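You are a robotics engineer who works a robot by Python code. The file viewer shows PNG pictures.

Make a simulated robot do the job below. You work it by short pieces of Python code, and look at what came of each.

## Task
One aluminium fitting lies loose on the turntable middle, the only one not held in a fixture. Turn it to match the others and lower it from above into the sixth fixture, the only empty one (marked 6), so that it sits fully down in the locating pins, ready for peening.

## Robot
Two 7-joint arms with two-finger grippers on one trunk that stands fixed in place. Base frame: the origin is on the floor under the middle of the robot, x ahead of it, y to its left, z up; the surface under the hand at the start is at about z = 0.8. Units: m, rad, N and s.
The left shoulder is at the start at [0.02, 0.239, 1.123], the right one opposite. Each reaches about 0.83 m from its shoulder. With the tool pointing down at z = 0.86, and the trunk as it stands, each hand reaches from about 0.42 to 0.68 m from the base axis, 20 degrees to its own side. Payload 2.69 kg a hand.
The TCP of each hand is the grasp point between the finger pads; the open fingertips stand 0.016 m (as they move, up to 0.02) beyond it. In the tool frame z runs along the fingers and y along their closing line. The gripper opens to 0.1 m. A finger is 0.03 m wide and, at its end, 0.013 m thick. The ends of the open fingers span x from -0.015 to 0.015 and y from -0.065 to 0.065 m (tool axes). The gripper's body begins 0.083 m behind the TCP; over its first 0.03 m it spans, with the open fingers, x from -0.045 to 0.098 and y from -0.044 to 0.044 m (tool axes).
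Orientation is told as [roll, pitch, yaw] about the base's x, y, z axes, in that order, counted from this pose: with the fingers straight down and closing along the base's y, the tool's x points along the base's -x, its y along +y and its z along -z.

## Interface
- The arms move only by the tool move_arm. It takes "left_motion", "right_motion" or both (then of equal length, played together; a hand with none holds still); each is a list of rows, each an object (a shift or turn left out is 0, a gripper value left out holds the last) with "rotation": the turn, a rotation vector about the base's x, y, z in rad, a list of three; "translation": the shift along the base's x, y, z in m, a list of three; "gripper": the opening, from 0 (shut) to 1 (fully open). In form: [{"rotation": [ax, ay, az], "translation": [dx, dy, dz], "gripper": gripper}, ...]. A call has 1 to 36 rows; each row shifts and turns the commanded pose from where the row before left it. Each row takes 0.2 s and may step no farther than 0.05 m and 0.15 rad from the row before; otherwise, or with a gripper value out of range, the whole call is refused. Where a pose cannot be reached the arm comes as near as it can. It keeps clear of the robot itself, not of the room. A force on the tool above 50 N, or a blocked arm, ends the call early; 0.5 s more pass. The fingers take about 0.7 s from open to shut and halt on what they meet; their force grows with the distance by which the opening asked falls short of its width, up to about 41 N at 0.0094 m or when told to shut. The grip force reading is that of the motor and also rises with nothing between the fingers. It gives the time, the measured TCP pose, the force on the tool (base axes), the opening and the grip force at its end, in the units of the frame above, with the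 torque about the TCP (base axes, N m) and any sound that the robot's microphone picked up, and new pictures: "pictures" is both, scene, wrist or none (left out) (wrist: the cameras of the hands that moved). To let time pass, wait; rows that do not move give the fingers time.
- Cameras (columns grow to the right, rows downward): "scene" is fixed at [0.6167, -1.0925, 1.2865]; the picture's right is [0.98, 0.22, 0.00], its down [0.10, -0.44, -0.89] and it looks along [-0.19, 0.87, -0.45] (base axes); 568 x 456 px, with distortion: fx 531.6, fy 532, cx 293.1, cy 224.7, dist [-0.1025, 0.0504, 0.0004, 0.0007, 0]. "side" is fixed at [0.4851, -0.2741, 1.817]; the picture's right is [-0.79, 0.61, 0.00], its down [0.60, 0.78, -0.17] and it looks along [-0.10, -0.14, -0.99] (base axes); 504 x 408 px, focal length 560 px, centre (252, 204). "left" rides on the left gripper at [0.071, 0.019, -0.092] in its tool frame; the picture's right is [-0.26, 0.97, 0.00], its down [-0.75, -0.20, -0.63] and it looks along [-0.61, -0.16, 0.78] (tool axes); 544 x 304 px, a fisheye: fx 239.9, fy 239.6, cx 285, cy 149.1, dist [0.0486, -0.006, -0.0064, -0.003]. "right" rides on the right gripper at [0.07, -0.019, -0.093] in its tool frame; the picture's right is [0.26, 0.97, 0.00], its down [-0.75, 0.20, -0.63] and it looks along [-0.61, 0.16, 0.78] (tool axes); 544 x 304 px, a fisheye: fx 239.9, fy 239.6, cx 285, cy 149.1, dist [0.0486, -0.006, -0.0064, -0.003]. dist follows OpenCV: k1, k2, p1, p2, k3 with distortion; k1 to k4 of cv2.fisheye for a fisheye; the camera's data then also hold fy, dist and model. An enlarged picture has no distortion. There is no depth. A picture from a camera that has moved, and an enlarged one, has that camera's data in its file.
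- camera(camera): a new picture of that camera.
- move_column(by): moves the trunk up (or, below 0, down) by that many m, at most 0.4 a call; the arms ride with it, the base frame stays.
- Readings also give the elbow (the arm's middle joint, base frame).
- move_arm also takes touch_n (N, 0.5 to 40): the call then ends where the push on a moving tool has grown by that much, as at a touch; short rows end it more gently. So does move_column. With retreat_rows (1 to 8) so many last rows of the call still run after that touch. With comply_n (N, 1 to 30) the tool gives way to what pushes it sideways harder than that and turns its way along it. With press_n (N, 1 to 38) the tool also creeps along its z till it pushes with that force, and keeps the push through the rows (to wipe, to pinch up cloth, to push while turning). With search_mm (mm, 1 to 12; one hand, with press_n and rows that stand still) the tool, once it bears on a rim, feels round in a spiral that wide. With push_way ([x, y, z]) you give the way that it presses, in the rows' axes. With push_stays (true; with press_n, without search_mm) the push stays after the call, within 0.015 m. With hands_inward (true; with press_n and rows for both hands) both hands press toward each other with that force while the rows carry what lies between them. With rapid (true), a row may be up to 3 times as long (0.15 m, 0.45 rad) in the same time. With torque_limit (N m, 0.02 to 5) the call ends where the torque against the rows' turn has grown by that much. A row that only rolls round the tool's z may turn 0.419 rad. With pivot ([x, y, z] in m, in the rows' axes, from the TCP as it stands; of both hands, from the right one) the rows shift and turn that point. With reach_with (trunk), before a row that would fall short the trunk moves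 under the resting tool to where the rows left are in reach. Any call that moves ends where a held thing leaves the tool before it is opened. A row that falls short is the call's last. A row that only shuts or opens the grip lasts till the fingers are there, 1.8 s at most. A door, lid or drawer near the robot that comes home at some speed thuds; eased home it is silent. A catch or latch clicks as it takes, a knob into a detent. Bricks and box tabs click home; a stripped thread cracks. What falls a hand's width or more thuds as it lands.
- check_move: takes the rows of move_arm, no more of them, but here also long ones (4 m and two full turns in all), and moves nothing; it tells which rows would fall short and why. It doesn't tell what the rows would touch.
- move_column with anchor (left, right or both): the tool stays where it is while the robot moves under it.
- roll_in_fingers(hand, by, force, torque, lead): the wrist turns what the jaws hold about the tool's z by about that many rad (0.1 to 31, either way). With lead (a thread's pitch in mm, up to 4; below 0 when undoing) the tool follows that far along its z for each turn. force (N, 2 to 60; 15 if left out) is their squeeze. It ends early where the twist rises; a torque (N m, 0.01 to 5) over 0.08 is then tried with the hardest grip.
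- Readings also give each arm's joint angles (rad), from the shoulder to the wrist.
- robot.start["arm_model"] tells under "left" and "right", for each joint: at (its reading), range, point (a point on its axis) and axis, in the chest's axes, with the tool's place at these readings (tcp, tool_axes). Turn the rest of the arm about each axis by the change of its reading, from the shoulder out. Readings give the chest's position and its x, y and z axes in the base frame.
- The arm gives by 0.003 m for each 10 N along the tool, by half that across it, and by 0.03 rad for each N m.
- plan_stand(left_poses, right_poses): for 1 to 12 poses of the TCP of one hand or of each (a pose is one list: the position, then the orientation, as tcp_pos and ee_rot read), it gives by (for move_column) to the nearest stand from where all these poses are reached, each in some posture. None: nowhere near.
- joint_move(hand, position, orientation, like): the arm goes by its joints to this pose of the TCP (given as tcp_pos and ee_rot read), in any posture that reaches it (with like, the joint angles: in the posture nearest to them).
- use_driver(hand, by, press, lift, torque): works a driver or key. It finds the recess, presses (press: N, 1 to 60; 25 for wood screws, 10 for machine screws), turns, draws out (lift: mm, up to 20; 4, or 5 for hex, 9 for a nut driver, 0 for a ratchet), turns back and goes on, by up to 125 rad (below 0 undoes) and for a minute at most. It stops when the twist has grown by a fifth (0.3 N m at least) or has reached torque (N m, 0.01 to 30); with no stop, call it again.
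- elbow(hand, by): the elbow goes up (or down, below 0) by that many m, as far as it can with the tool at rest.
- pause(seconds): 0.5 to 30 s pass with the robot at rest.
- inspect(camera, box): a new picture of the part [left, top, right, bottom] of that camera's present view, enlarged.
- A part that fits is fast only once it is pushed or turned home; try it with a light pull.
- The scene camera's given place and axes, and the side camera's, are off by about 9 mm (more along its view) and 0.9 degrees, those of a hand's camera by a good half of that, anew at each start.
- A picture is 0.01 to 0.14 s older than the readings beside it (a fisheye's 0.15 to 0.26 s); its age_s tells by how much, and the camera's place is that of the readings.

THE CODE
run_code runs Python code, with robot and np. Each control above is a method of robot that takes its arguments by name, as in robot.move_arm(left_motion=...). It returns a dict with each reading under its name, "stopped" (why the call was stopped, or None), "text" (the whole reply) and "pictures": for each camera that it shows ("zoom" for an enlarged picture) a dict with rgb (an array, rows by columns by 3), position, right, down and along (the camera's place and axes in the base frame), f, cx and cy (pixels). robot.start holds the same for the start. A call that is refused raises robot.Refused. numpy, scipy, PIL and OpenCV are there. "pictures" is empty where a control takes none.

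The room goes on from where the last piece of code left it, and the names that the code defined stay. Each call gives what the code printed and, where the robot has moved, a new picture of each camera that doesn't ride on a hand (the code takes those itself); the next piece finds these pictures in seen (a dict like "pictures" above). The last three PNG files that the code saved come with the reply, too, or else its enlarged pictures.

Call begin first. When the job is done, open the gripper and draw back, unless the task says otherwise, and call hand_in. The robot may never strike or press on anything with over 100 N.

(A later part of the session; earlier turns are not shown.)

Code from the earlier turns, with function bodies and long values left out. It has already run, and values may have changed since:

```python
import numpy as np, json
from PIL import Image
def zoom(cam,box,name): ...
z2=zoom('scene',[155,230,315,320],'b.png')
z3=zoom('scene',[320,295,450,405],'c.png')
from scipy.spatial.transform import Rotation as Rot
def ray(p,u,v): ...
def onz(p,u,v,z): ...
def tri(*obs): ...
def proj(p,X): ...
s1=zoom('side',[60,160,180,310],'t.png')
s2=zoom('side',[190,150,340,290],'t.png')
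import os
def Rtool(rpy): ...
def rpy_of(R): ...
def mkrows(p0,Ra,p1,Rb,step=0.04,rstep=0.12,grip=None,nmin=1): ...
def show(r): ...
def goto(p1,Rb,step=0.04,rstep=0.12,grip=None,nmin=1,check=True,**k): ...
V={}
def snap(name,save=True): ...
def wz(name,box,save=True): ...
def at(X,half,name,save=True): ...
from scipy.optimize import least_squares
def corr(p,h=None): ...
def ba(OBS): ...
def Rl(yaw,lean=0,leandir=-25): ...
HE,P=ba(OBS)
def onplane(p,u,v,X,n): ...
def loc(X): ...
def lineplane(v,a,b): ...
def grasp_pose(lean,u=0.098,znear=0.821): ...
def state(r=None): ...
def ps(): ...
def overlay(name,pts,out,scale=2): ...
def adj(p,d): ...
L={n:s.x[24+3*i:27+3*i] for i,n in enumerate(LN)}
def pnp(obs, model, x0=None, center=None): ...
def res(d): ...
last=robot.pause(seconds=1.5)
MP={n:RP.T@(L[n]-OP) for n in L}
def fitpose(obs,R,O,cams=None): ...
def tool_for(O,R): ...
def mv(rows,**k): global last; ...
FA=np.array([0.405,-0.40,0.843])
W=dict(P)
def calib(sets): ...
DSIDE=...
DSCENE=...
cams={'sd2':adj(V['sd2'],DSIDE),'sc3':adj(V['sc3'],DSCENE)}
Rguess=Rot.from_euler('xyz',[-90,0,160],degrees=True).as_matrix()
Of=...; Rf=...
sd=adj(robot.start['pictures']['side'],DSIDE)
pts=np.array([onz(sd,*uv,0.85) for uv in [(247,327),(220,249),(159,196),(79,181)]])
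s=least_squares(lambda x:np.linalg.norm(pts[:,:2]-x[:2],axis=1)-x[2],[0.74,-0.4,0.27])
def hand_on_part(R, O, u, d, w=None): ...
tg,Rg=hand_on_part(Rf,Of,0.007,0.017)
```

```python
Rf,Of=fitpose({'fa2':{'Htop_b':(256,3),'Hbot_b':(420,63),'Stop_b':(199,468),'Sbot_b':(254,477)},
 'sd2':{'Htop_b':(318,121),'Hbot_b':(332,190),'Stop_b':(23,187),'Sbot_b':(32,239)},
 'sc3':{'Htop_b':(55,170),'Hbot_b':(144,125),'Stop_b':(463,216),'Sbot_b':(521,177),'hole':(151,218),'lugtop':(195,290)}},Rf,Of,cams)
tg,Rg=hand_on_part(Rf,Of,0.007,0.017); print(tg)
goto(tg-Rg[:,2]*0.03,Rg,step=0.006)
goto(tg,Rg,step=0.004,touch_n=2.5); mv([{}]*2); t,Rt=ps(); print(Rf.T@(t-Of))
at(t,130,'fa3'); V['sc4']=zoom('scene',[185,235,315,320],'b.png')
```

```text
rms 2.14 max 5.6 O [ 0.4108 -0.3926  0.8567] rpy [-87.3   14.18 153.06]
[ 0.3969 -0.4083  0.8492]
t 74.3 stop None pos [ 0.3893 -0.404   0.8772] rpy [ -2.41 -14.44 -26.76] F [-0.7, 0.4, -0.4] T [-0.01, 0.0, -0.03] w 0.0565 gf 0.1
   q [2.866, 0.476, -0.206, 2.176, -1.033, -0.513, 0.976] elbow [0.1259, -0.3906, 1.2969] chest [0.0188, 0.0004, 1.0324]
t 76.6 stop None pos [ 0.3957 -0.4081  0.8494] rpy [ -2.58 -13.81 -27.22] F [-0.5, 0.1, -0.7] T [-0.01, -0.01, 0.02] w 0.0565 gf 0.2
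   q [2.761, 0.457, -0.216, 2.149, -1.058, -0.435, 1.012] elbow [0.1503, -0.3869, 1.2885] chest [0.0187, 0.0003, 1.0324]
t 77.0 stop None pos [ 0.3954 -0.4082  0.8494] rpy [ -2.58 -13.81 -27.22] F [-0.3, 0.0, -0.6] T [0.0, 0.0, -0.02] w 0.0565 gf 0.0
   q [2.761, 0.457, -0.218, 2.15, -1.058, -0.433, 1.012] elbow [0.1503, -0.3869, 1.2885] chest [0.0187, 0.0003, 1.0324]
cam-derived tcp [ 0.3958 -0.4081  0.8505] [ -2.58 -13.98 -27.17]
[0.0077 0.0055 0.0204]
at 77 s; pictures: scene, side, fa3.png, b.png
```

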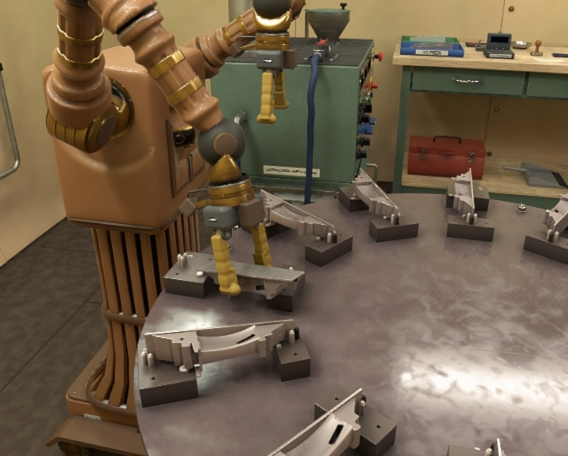

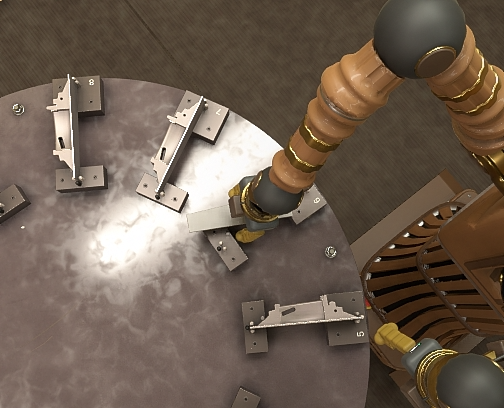

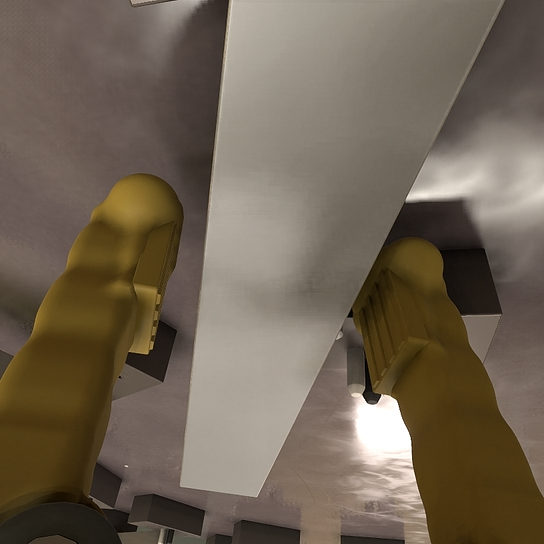

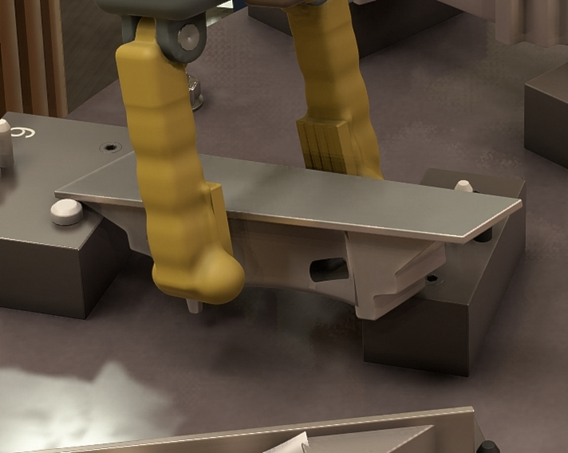

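```python
mv([{'translation':(Rt[:,2]*0.002).tolist()},{'gripper':0.48},{'gripper':0.44},{},{'gripper':0.40},{},{'gripper':0.36},{},{}])
mv([{'gripper':0.30},{},{'gripper':0.0},{},{}])
t,Rt=ps(); at(t,130,'fa4',False)
mv([{'translation':[0,0,0.002]}]*4+[{}]*3)
last=robot.pause(seconds=2); show(last)
t,Rt=ps(); at(t,130,'fa5',False)
Image.fromarray(np.hstack([V['fa4']['rgb'],V['fa5']['rgb']])).save('a.png'); V['sc5']=zoom('scene',[185,235,315,320],'b.png')
```

```text
t 79.5 stop None pos [ 0.3962 -0.4088  0.8477] rpy [ -2.81 -13.75 -26.76] F [0.3, -0.8, 0.1] T [0.0, 0.0, -0.02] w 0.0366 gf 0.1
   q [2.754, 0.457, -0.215, 2.145, -1.059, -0.433, 1.007] elbow [0.156, -0.3889, 1.2867] chest [0.0187, 0.0003, 1.0324]
t 81.0 stop None pos [ 0.3957 -0.4092  0.8482] rpy [ -2.81 -14.04 -26.87] F [-0.1, 0.4, 0.5] T [0.01, -0.04, 0.01] w 0.034 gf 39.0
   q [2.756, 0.456, -0.222, 2.149, -1.063, -0.424, 1.011] elbow [0.1567, -0.3876, 1.2912] chest [0.0188, 0.0003, 1.0324]
cam-derived tcp [ 0.3971 -0.4087  0.8468] [ -2.55 -14.1  -26.98]
t 82.5 stop None pos [ 0.3957 -0.4086  0.8548] rpy [ -2.81 -13.92 -26.87] F [0.1, -0.1, -3.5] T [-0.01, 0.0, 0.01] w 0.034 gf 38.8
   q [2.78, 0.469, -0.209, 2.149, -1.056, -0.461, 1.002] elbow [0.1499, -0.389, 1.29] chest [0.0189, 0.0001, 1.0327]
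t 84.5 stop None pos [ 0.3959 -0.4086  0.8549] rpy [ -2.81 -13.92 -26.87] F [-0.2, 0.0, -3.0] T [-0.02, 0.05, -0.03] w 0.034 gf 38.3
   q [2.78, 0.471, -0.209, 2.147, -1.058, -0.463, 1.002] elbow [0.1488, -0.3922, 1.2892] chest [0.0189, 0.0002, 1.0327]
cam-derived tcp [ 0.3953 -0.4084  0.8546] [ -2.58 -14.   -26.94]
at 85 s; pictures: scene, side, a.png, b.png
```

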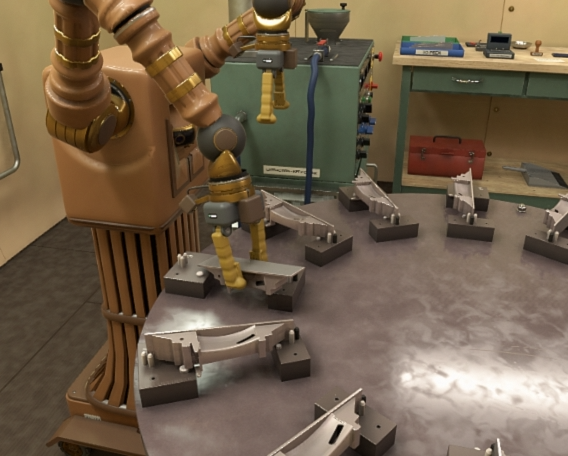

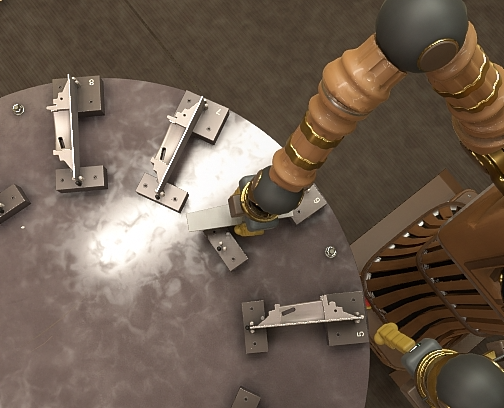

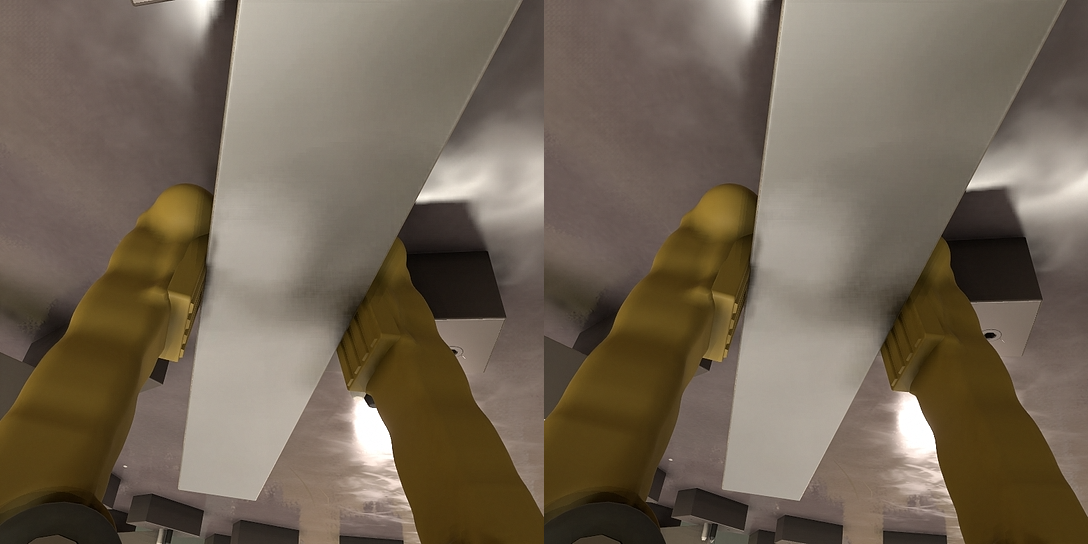

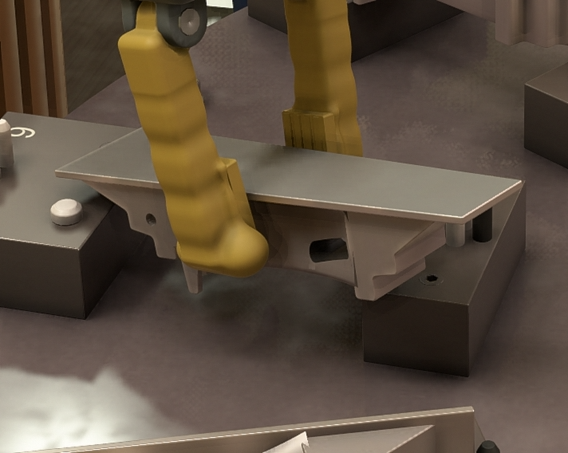

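```python
t,Rt=V['fa5']['state']; t4,R4=V['fa4']['state']
Rh,Oh=Rt@R4.T@Rf, t+Rt@R4.T@(Of-t4)
cams['sc5']=adj(V['sc5'],DSCENE)
Rh,Oh=fitpose({'fa5':{'Stop_b':(178,489),'Sbot_b':(256,500)},'sc5':{'Htop_b':(56,170),'Hbot_b':(141,128),'Stop_b':(463,216),'Sbot_b':(522,180),'hole':(151,219),'lugtop':(193,291)}},Rh,Oh,cams)
RinH=Rt.T@Rh; OinH=Rt.T@(Oh-t); print(OinH,RinH)
A_=np.array([0.035,0.0435,0.0005]); B_=np.array([-0.046,0.0355,0.009]); C_=np.array([0.035,0.0435,0.041])
nd=np.cross(B_-A_,C_-A_); nd/=np.linalg.norm(nd); nd*=np.sign(nd[1])   # part-frame 'down' when plate-up
ex=np.array([1.,0,0]); ex=ex-nd*(ex@nd); ex/=np.linalg.norm(ex)
Rpu=np.stack([[-1,0,0],[0,0,-1],np.cross([-1,0,0],[0,0,-1])],1)@np.stack([ex,nd,np.cross(ex,nd)],1).T
ZT=0.8015
Opu=np.array([0.560,-0.395,ZT])-Rpu@A_; print(Opu,Rpu)
def rolled(R,O,phi):
    a=O+R@A_; b=O+R@B_; ax=(a-b)/np.linalg.norm(a-b)
    dR=Rot.from_rotvec(ax*np.radians(phi)).as_matrix()
    return dR@R,a+dR@(O-a)
poses=[]
for ph in [0,25,50]:
    R_,O_=rolled(Rpu,Opu,ph); tt,RR=tool_for(O_,R_); poses.append((tt,RR)); print(ph,tt,np.degrees(rpy_of(RR)),R_[:,2])
p0,Ra=state(); rows=[]
for tt,RR in [(p0+[0,0,0.055],Ra),(poses[0][0]+[0,0,0.065],poses[0][1])]+poses:
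    rows+=mkrows(p0,Ra,tt,RR,step=0.1,rstep=0.3); p0,Ra=tt,RR
print(len(rows),robot.check_move(right_motion=rows)['text'])
```

```text
rms 1.57 max 3.6 O [ 0.4101 -0.3906  0.8637] rpy [-87.08  13.71 153.08]
[-0.0072  0.0222 -0.0086] [[ 1.      0.0051 -0.0005]
 [-0.0005 -0.0059 -1.    ]
 [-0.0051  1.     -0.0059]]
[ 0.5991 -0.3945  0.8413] [[-0.9952 -0.0983  0.    ]
 [ 0.      0.     -1.    ]
 [ 0.0983 -0.9952  0.    ]]
0 [ 0.5912 -0.4167  0.8333] [ 0.3343  5.3506 -0.0297] [ 0. -1.  0.]
25 [ 0.5927 -0.4016  0.8381] [-24.7431   7.3541  -2.8493] [ 0.0097 -0.9073  0.4203]
50 [ 0.5944 -0.3859  0.836 ] [-49.9645   7.9764  -6.2679] [ 0.0369 -0.6466  0.7619]
8 every row is in reach
at 85 s; pictures: scene, side
```

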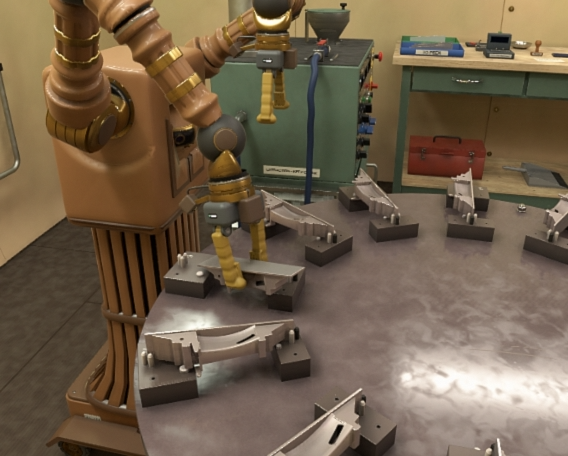

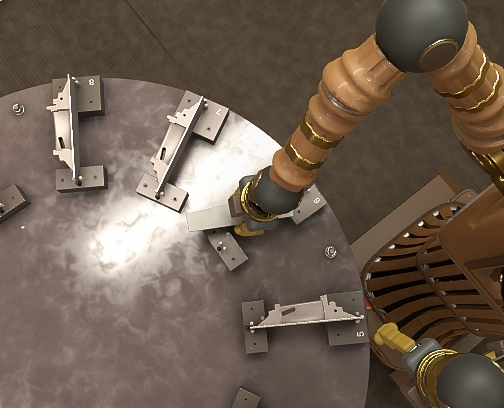

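```python
def glide(p1,Rb,n=20,**k):
    p0,Ra=state(); dp=np.array(p1)-p0; rv=Rot.from_matrix(Rb@Ra.T).as_rotvec()
    s=(1-np.cos(np.linspace(0,np.pi,n+1)))/2; ds=np.diff(s)
    rows=[{'translation':(dp*d).tolist(),'rotation':(rv*d).tolist()} for d in ds]
    return mv(rows,**k)
t,Rt=state()
glide(t+[0,0,0.052],Rt,n=10)
tt,RR=poses[0]
glide(tt+[0,0,0.066],RR,n=26)
glide(tt+[0,0,0.010],RR,n=12)
t,Rt=ps(); at(t,130,'fa6'); V['sc6']=zoom('scene',[290,240,430,345],'b.png')
```

```text
t 86.9 stop None pos [ 0.3959 -0.4071  0.9072] rpy [ -2.81 -13.92 -26.87] F [-0.2, -0.6, -2.6] T [0.01, 0.01, 0.01] w 0.034 gf 38.4
   q [2.934, 0.513, -0.169, 2.121, -0.958, -0.653, 0.89] elbow [0.1079, -0.4025, 1.2993] chest [0.0189, 0.0002, 1.0323]
t 92.4 stop None pos [ 0.59   -0.4167  0.8974] rpy [ 0.17  5.67 -0.17] F [-0.5, 0.2, -2.8] T [0.03, 0.02, -0.01] w 0.034 gf 38.5
   q [2.016, 0.449, 0.414, 0.674, -0.578, -1.487, -0.113] elbow [0.297, -0.3694, 1.1368] chest [0.0171, -0.0012, 1.0344]
t 95.4 stop None pos [ 0.5915 -0.4172  0.8424] rpy [0.52 5.44 0.  ] F [0.6, 1.7, -3.3] T [-0.02, 0.01, 0.0] w 0.034 gf 38.8
   q [1.948, 0.464, 0.403, 0.733, -0.569, -1.36, -0.101] elbow [0.302, -0.3749, 1.1161] chest [0.0171, -0.0012, 1.0344]
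cam-derived tcp [ 0.5913 -0.4165  0.8427] [0.51 5.4  0.02]
at 95 s; pictures: scene, side, fa6.png, b.png
```

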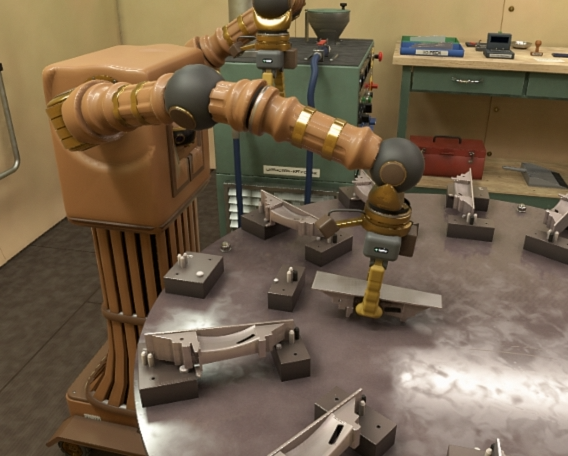

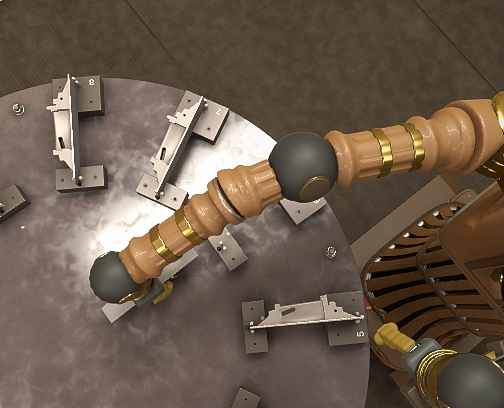

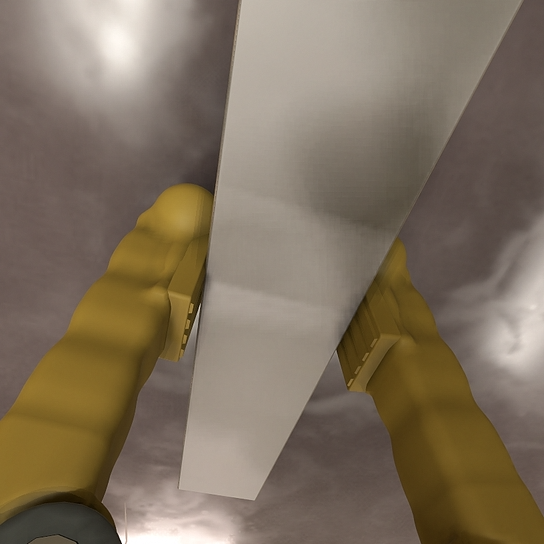

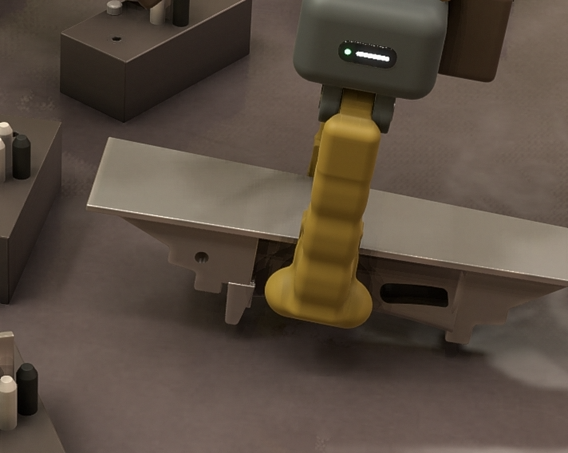

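```python
r=mv([{'translation':[0,0,-0.001]}]*14,touch_n=2.0); last=robot.pause(seconds=0.6); show(last); t,Rt=ps()
print('lug z',(t+Rt@(OinH+RinH@A_)),'boss',(t+Rt@(OinH+RinH@B_)))
V['sc7']=zoom('scene',[290,245,450,350],'b.png')
```

```text
t 98.2 stop stopped in row 12 (right hand): the force on the tool changed by as much as was asked; the commanded pose now lies on the row's line, as far along as the tool got pos [ 0.591  -0.4166  0.834 ] rpy [0.52 5.16 0.  ] F [-0.1, 0.0, -0.6] T [-0.03, -0.08, 0.01] w 0.034 gf 39.0
   q [1.941, 0.468, 0.401, 0.747, -0.569, -1.337, -0.099] elbow [0.3045, -0.3735, 1.115] chest [0.0169, -0.0011, 1.0344]
t 98.8 stop None pos [ 0.591  -0.4166  0.8341] rpy [0.52 5.16 0.  ] F [0.1, 0.1, -1.3] T [-0.08, -0.05, 0.03] w 0.034 gf 38.8
   q [1.941, 0.468, 0.401, 0.747, -0.569, -1.337, -0.099] elbow [0.3045, -0.3735, 1.115] chest [0.017, -0.0011, 1.0344]
cam-derived tcp [ 0.5907 -0.417   0.8334] [ 0.48  5.19 -0.06]
lug z [ 0.5596 -0.3952  0.8016] boss [ 0.641  -0.4038  0.8018]
at 99 s; pictures: scene, side, b.png
```

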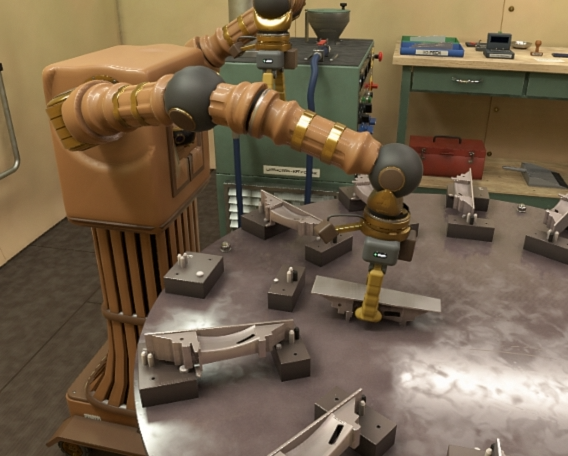

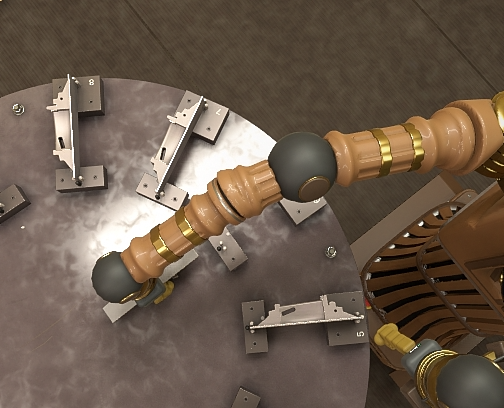

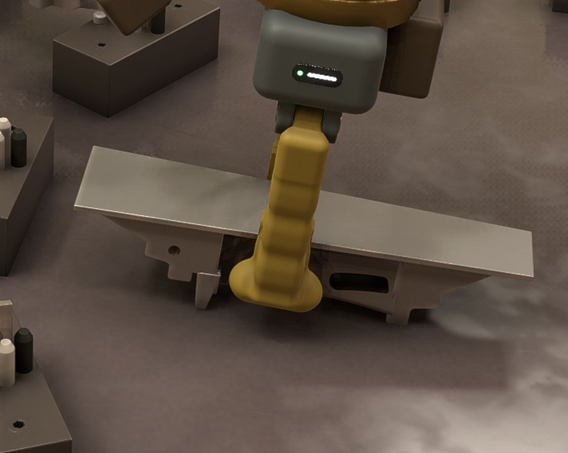

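```python
Rw,Ow=Rt@RinH,t+Rt@OinH
mv([{'gripper':0.2},{'gripper':0.30},{'gripper':0.36},{'gripper':0.40},{'gripper':0.46},{},{}])
mv([{'translation':(-Rt[:,2]*0.003).tolist()}]*2+[{}]*2)
mv([{'gripper':0.40},{},{'gripper':0.34},{},{'gripper':0.28},{},{'gripper':0.0},{},{}])
t,Rt=ps(); at(t,150,'fa7'); V['sc8']=zoom('scene',[290,245,450,350],'b.png')
```

```text
t 101.1 stop None pos [ 0.5907 -0.4168  0.8336] rpy [0.46 5.44 0.11] F [0.1, 0.1, 0.4] T [0.0, -0.03, -0.01] w 0.0461 gf 0.0
   q [1.939, 0.466, 0.4, 0.744, -0.569, -1.34, -0.103] elbow [0.3045, -0.3735, 1.115] chest [0.0169, -0.0011, 1.0344]
t 102.0 stop None pos [ 0.5911 -0.4177  0.8395] rpy [0.46 5.44 0.11] F [-0.1, 0.9, -0.4] T [0.02, 0.0, 0.02] w 0.0461 gf 0.0
   q [1.943, 0.463, 0.401, 0.728, -0.565, -1.358, -0.108] elbow [0.3042, -0.3735, 1.1158] chest [0.0169, -0.0011, 1.0344]
t 104.7 stop None pos [ 0.5908 -0.4176  0.84  ] rpy [ 0.23  5.44 -0.11] F [0.7, 1.1, 0.3] T [0.12, -0.2, 0.06] w 0.0354 gf 39.8
   q [1.943, 0.461, 0.4, 0.726, -0.564, -1.36, -0.105] elbow [0.3042, -0.3735, 1.1158] chest [0.0169, -0.001, 1.0344]
cam-derived tcp [ 0.5907 -0.4182  0.8417] [ 0.34  5.54 -0.17]
at 105 s; pictures: scene, side, fa7.png, b.png
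```

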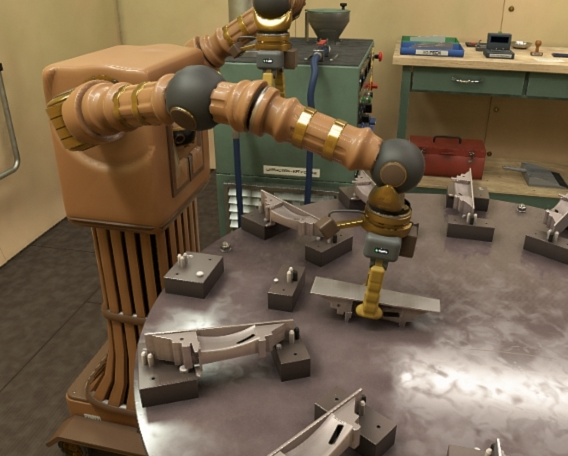

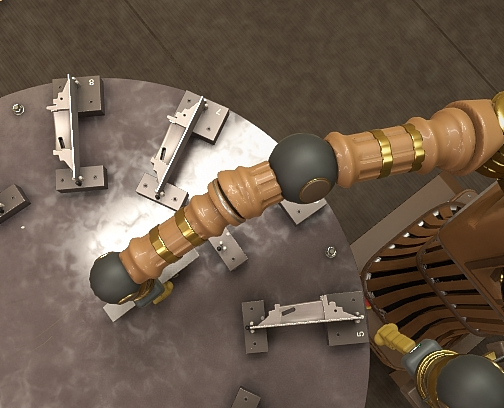

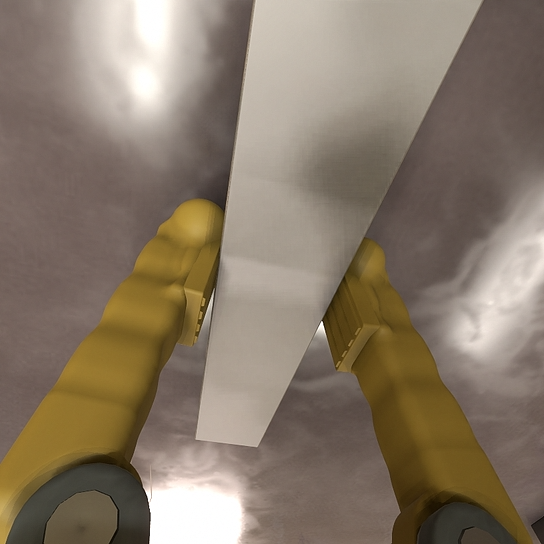

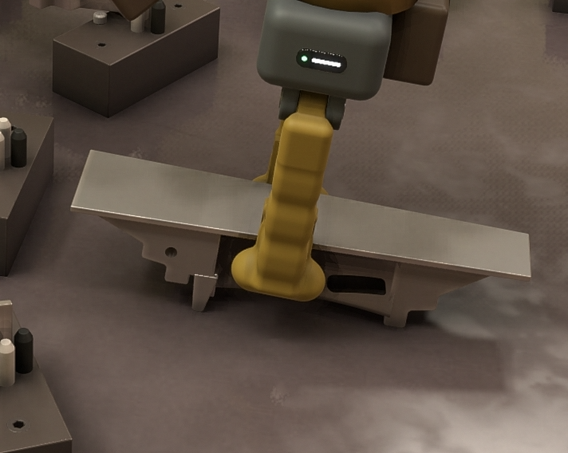

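```python
Ow2=Ow+[-0.001,-0.001,0]
t_est=np.array([0.5908,-0.4177,0.840]); RinH=Rt.T@Rw; OinH=Rt.T@(Ow2-t_est); print(OinH)
a=Ow2+Rw@A_; b=Ow2+Rw@B_; b[2]=a[2]; AX=(a-b)/np.linalg.norm(a-b); RT0=Rt.copy()
def roll_rows(ph0,ph1,n):
    s=(1-np.cos(np.linspace(0,np.pi,n+1)))/2; ph=np.radians(ph0+(ph1-ph0)*s)
    ps_=[a+Rot.from_rotvec(AX*x).apply(t_est-a) for x in ph]
    return [{'translation':(ps_[i+1]-ps_[i]).tolist(),'rotation':(AX*(ph[i+1]-ph[i])).tolist()} for i in range(n)]
for ph in [30,45,50,53]:
    dR=Rot.from_rotvec(AX*np.radians(ph)).as_matrix()
    print(ph,[ (a+dR@(t_est+RT0@[sx*0.0105,0.0177+0.0095,0.0097]-a)).round(4) for sx in [-1,1]])
print(robot.check_move(right_motion=roll_rows(0,52,20))['text'])
mv([{'translation':[0,0,0.0015]},{},{}])
mv(roll_rows(0,30,14)+[{}]*2)
t,Rt=ps(); at(t,150,'fa8'); V['sc9']=zoom('scene',[290,245,450,350],'b.png')
```

```text
[-0.0066  0.0219 -0.002 ]
30 [array([ 0.6017, -0.3779,  0.8207]), array([ 0.581 , -0.3766,  0.8235])]
45 [array([ 0.6022, -0.3738,  0.8142]), array([ 0.5815, -0.3716,  0.8171])]
50 [array([ 0.6023, -0.3728,  0.8118]), array([ 0.5816, -0.3704,  0.8147])]
53 [array([ 0.6023, -0.3723,  0.8103]), array([ 0.5817, -0.3698,  0.8132])]
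every row is in reach
t 105.5 stop None pos [ 0.5917 -0.4182  0.8398] rpy [ 0.11  5.44 -0.11] F [0.0, -0.1, -3.1] T [0.01, -0.02, -0.02] w 0.0354 gf 40.1
   q [1.944, 0.461, 0.398, 0.726, -0.565, -1.361, -0.103] elbow [0.3042, -0.3735, 1.1158] chest [0.0172, -0.0013, 1.0343]
t 108.8 stop None pos [ 0.5941 -0.3934  0.8449] rpy [-29.74   7.73  -3.5 ] F [0.1, 0.3, -2.6] T [-0.01, 0.0, 0.02] w 0.0354 gf 40.2
   q [1.976, 0.173, 0.162, 0.86, -0.768, -1.323, 0.222] elbow [0.3242, -0.2936, 1.131] chest [0.0171, -0.0011, 1.0344]
cam-derived tcp [ 0.593  -0.3955  0.8458] [-29.82   7.58  -3.56]
at 109 s; pictures: scene, side, fa8.png, b.png
```

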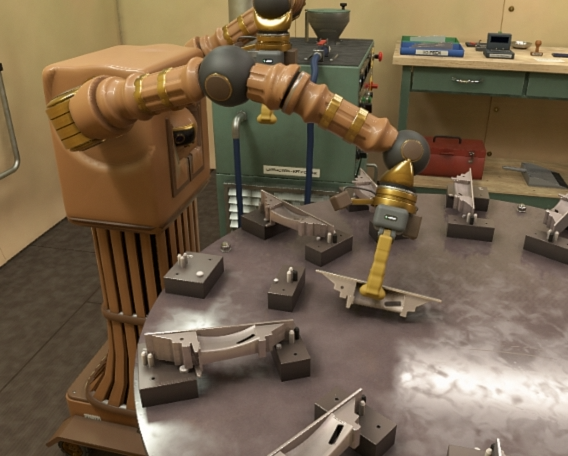

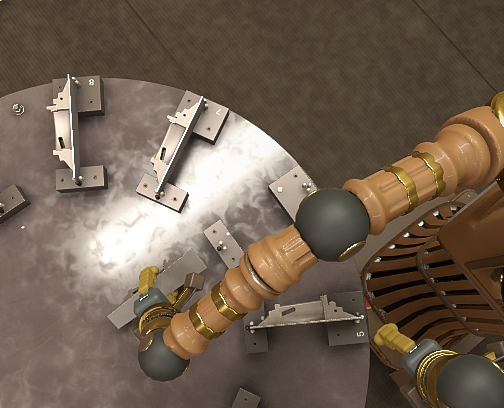

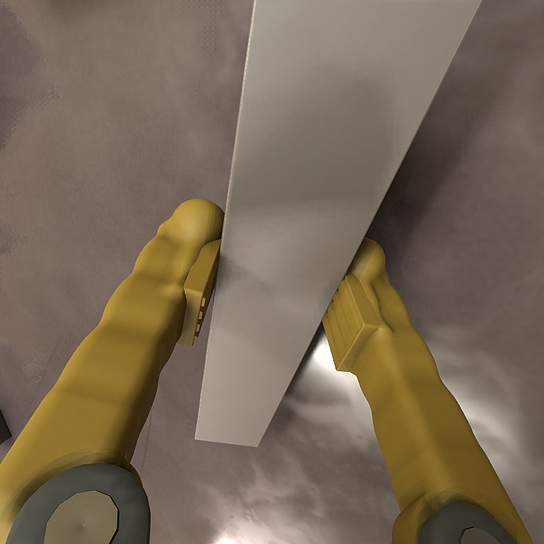

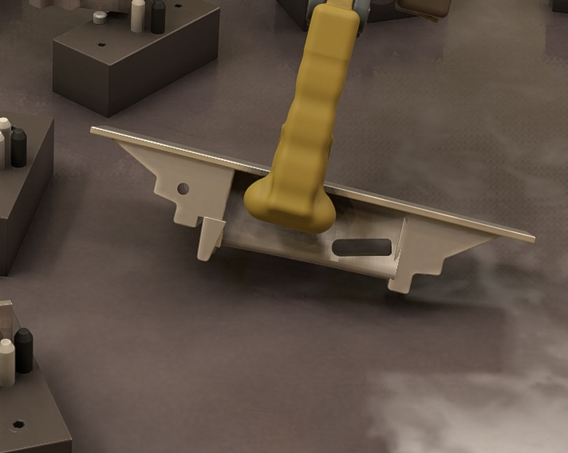

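```python
mv(roll_rows(30,49,12)+[{}]*2,touch_n=6)
last=robot.pause(seconds=0.5); show(last)
if last['right_contact_force'][2]<-1.8:
    mv([{'translation':[0,0,-0.0005]}]*7,touch_n=1.8); last=robot.pause(seconds=0.5); show(last)
t,Rt=ps(); at(t,150,'fa9'); V['sc10']=zoom('scene',[290,245,450,350],'b.png'); zoom('side',[90,230,250,400],'c.png')
print([ (t+Rt@[sx*0.0105,0.0272,0.0097]).round(4) for sx in [-1,1]],t+Rt@(OinH+RinH@A_),t+Rt@(OinH+RinH@B_))
```

```text
t 111.8 stop None pos [ 0.5959 -0.3814  0.8421] rpy [-49.22   8.42  -5.84] F [0.6, 0.4, -3.1] T [0.04, 0.04, 0.01] w 0.0354 gf 39.5
   q [1.864, -0.007, 0.028, 0.784, -0.871, -1.426, 0.354] elbow [0.3384, -0.2369, 1.0976] chest [0.0171, -0.0012, 1.0344]
t 112.3 stop None pos [ 0.5959 -0.3814  0.842 ] rpy [-49.22   8.42  -5.84] F [0.0, -0.3, -3.6] T [0.04, 0.04, 0.0] w 0.0354 gf 40.5
   q [1.864, -0.007, 0.028, 0.784, -0.871, -1.426, 0.354] elbow [0.3382, -0.2363, 1.1008] chest [0.0171, -0.0012, 1.0344]
t 114.2 stop stopped in row 7 (right hand): the force on the tool changed by as much as was asked; the commanded pose now lies on the row's line, as far along as the tool got pos [ 0.5954 -0.3825  0.8408] rpy [-49.27   8.08  -5.79] F [0.4, 0.8, -1.3] T [-0.01, -0.09, 0.0] w 0.0354 gf 39.7
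   q [1.859, -0.007, 0.026, 0.782, -0.873, -1.421, 0.358] elbow [0.3363, -0.2373, 1.0995] chest [0.017, -0.0011, 1.0344]
t 114.7 stop None pos [ 0.5954 -0.3825  0.8408] rpy [-49.27   8.08  -5.79] F [0.3, -0.3, -1.4] T [-0.01, -0.13, 0.04] w 0.0354 gf 39.4
   q [1.861, -0.007, 0.026, 0.784, -0.873, -1.419, 0.358] elbow [0.3363, -0.2373, 1.0995] chest [0.017, -0.0011, 1.0344]
cam-derived tcp [ 0.5957 -0.3821  0.8403] [-49.23   8.16  -5.86]
[array([ 0.6033, -0.3724,  0.8121]), array([ 0.5826, -0.3703,  0.8151])] [ 0.5598 -0.3962  0.8016] [ 0.6413 -0.4038  0.8016]
at 115 s; pictures: scene, side, fa9.png, b.png, c.png
```

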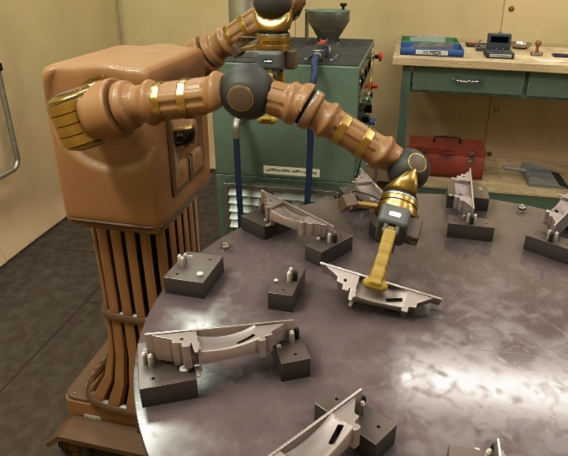

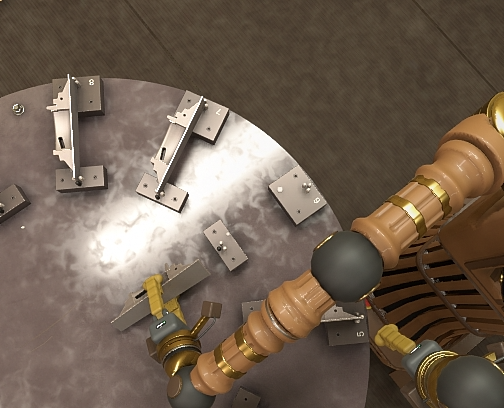

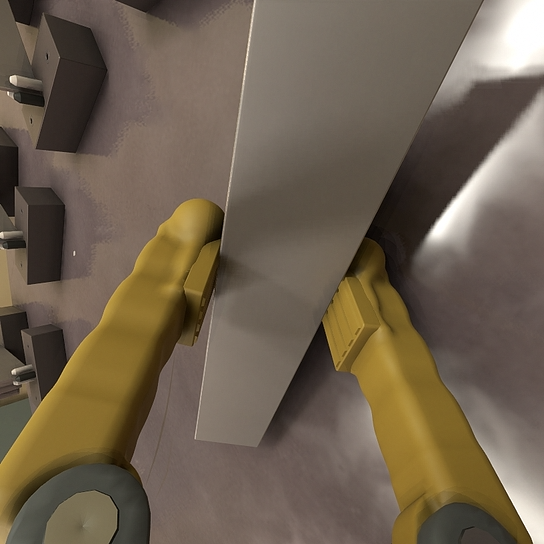

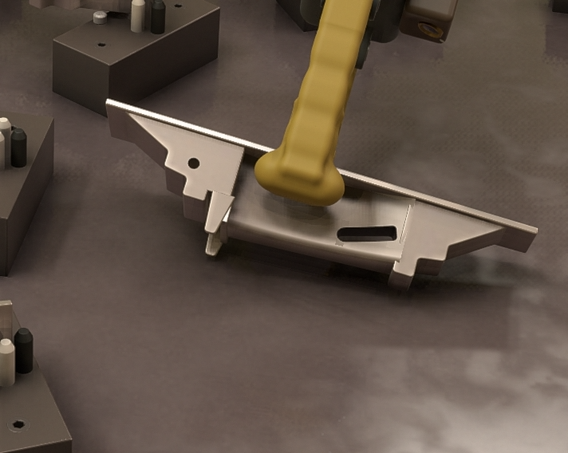

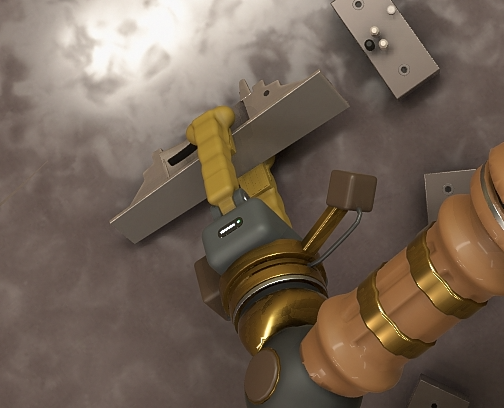

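```python
up=-Rt[:,1]; back=np.array([-AX[1],AX[0],0]); back*=np.sign(back[1]); print(up,back)
mv([{'gripper':0.2},{'gripper':0.28},{'gripper':0.33},{}])
rows=[]
for g in np.arange(0.38,0.701,0.04):
    rows+=[{'translation':(up*(0.0013 if g<0.39 else 0.002)+back*0.0006).tolist()},{'gripper':float(g)},{}]
mv(rows+[{}]*2)
t,Rt=ps(); at(t,150,'fa10'); zoom('scene',[290,245,450,350],'b.png'); zoom('side',[90,230,250,400],'c.png')
```

```text
[ 0.0403 -0.6606  0.7496] [ 0.1046  0.9945 -0.    ]
t 115.6 stop None pos [ 0.5951 -0.3829  0.8406] rpy [-49.16   8.25  -5.96] F [-0.3, -0.2, -1.6] T [0.01, -0.05, 0.02] w 0.0354 gf 10.8
   q [1.861, -0.005, 0.028, 0.784, -0.871, -1.421, 0.358] elbow [0.3363, -0.2373, 1.0995] chest [0.017, -0.0011, 1.0344]
t 121.5 stop None pos [ 0.5956 -0.3874  0.8527] rpy [-48.87   8.31  -6.07] F [0.3, -0.4, -0.9] T [-0.02, -0.03, -0.07] w 0.0709 gf 0.6
   q [1.88, 0.003, 0.023, 0.777, -0.866, -1.431, 0.333] elbow [0.3365, -0.2404, 1.1015] chest [0.0169, -0.001, 1.0344]
cam-derived tcp [ 0.5969 -0.3883  0.8535] [-48.98   8.18  -6.16]
at 122 s; pictures: scene, side, fa10.png, b.png, c.png
```

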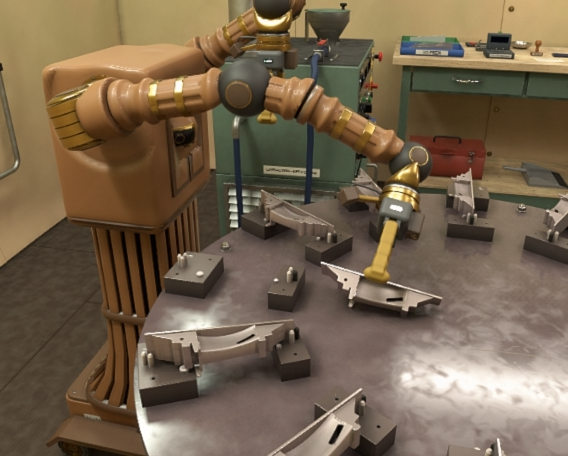

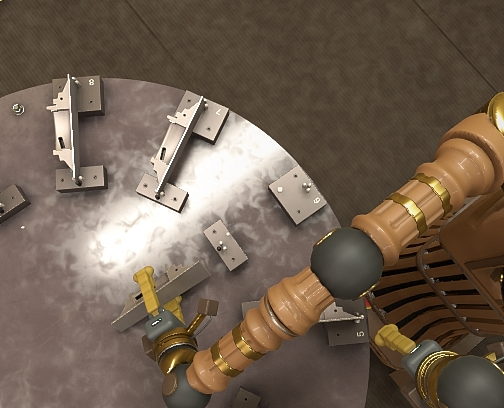

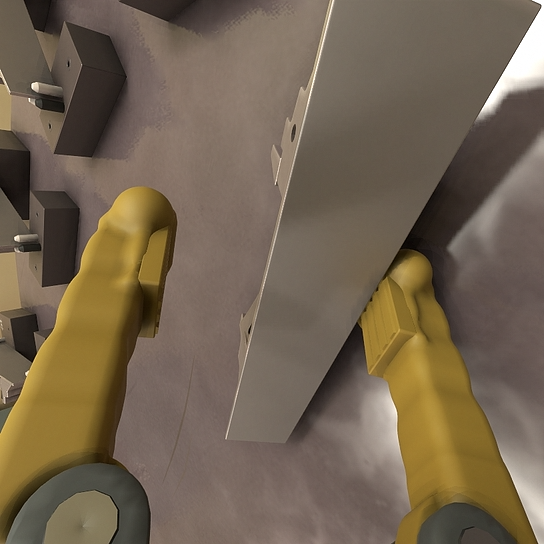

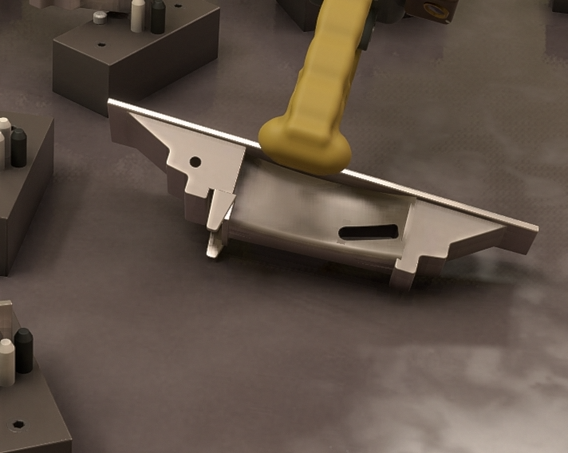

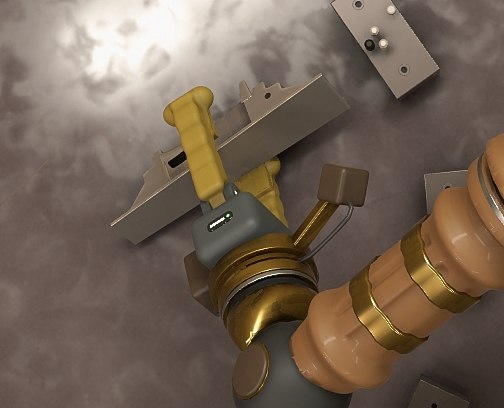

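```python
mv([{'translation':(back*0.0007).tolist()}]*16+[{}]*2)
at(state()[0],150,'fa11',False); za=zoom('scene',[290,245,450,350],'a.png')
mv([{'translation':(back*0.0006).tolist()}]*18+[{}]*3)
t,Rt=ps(); at(t,150,'fa12'); zoom('scene',[290,245,450,350],'b.png')
```

```text
t 125.3 stop None pos [ 0.5992 -0.3772  0.8526] rpy [-48.87   8.31  -6.07] F [-0.1, -0.6, -1.5] T [-0.03, -0.02, 0.0] w 0.0709 gf 0.3
   q [1.868, -0.016, 0.026, 0.752, -0.857, -1.452, 0.335] elbow [0.3351, -0.2328, 1.1014] chest [0.017, -0.0011, 1.0344]
t 129.6 stop None pos [ 0.6015 -0.3662  0.8529] rpy [-48.87   8.31  -6.07] F [0.5, -0.9, -0.6] T [-0.01, 0.02, 0.0] w 0.0709 gf 0.1
   q [1.855, -0.031, 0.03, 0.724, -0.848, -1.473, 0.332] elbow [0.3353, -0.226, 1.0986] chest [0.0169, -0.001, 1.0344]
cam-derived tcp [ 0.6011 -0.3669  0.8532] [-48.93   8.22  -6.13]
at 130 s; pictures: scene, side, a.png, fa12.png, b.png
```

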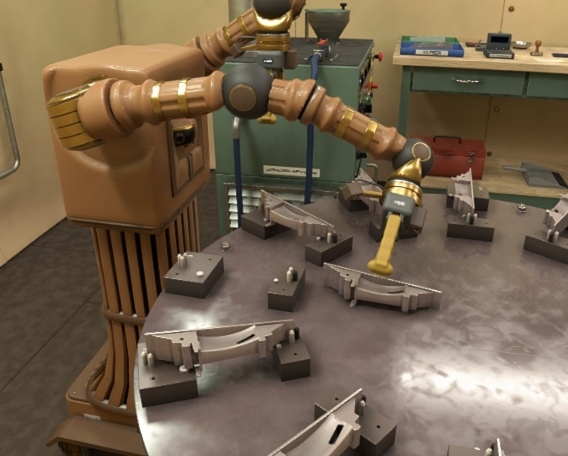

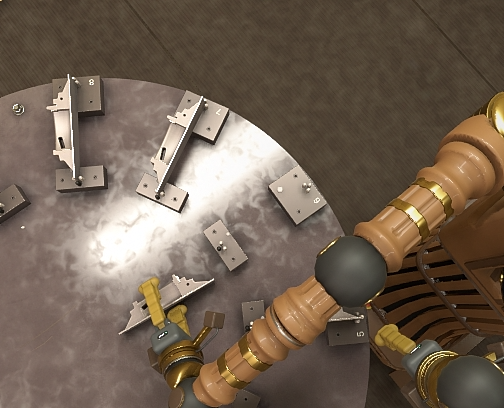

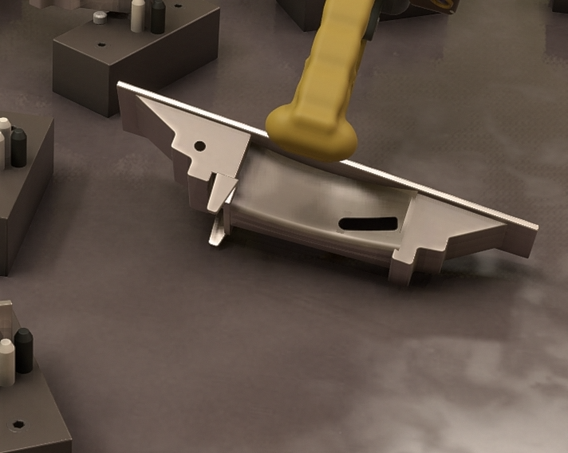

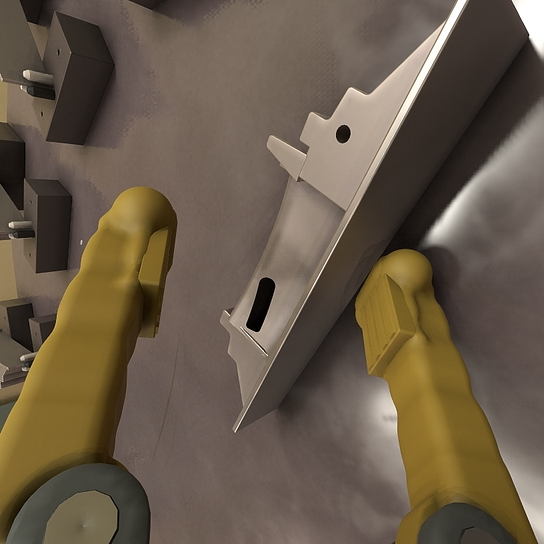

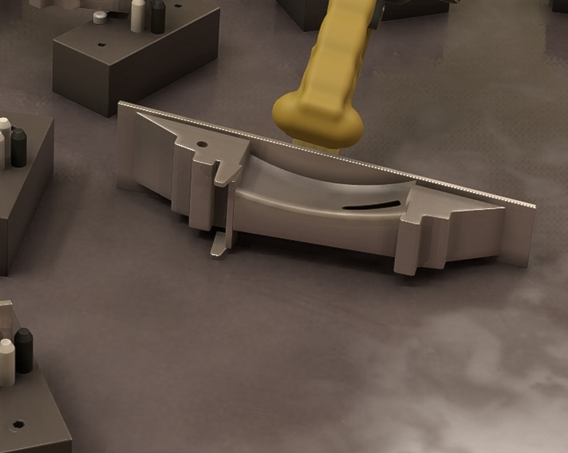

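```python
t,Rt=state()
goto(t+back*0.012+[0,0,0.004],Rt,step=0.004)
goto(t+back*0.02+[0,0,0.075],Rt,step=0.015)
V['sd5']=zoom('side',[105,255,235,350],'t.png')
goto([0.598,-0.375,0.905],Rl(-3),step=0.015,rstep=0.08,grip=0.62); mv([{}]*2)
t,Rt=ps(); at([0.598,-0.365,0.83],130,'up1'); V['sc11']=zoom('scene',[315,250,450,330],'b.png'); Image.fromarray(V['sd5']['rgb']).save('c.png'); os.remove('t.png')
```

```text
t 130.8 stop None pos [ 0.6015 -0.353   0.8562] rpy [-48.87   8.31  -6.07] F [0.4, -0.1, 0.0] T [0.01, 0.02, 0.04] w 0.0709 gf 0.1
   q [1.854, -0.052, 0.035, 0.705, -0.838, -1.497, 0.333] elbow [0.3378, -0.2222, 1.0949] chest [0.0169, -0.001, 1.0344]
t 132.5 stop None pos [ 0.6025 -0.3466  0.9287] rpy [-48.87   8.31  -6.07] F [-0.4, -0.5, 0.2] T [0.03, 0.0, 0.04] w 0.0709 gf 0.0
   q [1.972, -0.066, 0.031, 0.703, -0.815, -1.583, 0.25] elbow [0.3272, -0.2165, 1.1321] chest [0.0169, -0.001, 1.0344]
t 135.2 stop None pos [ 0.596  -0.3723  0.9047] rpy [-0.23 -0.69 -3.09] F [0.0, -0.4, 0.9] T [0.0, 0.0, 0.04] w 0.0624 gf 0.0
   q [2.171, 0.424, 0.34, 0.97, -0.548, -1.253, 0.073] elbow [0.2797, -0.3649, 1.1798] chest [0.0168, -0.0009, 1.0348]
t 135.7 stop None pos [ 0.596  -0.3725  0.9046] rpy [-0.23 -0.69 -3.09] F [0.4, -0.1, -0.2] T [-0.02, -0.01, -0.03] w 0.0624 gf 0.1
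   q [2.171, 0.426, 0.34, 0.97, -0.548, -1.253, 0.073] elbow [0.2797, -0.3649, 1.1798] chest [0.0169, -0.0011, 1.0348]
cam-derived tcp [ 0.595  -0.3731  0.9047] [-0.15 -0.61 -3.21]
at 136 s; pictures: scene, side, up1.png, b.png, c.png
```

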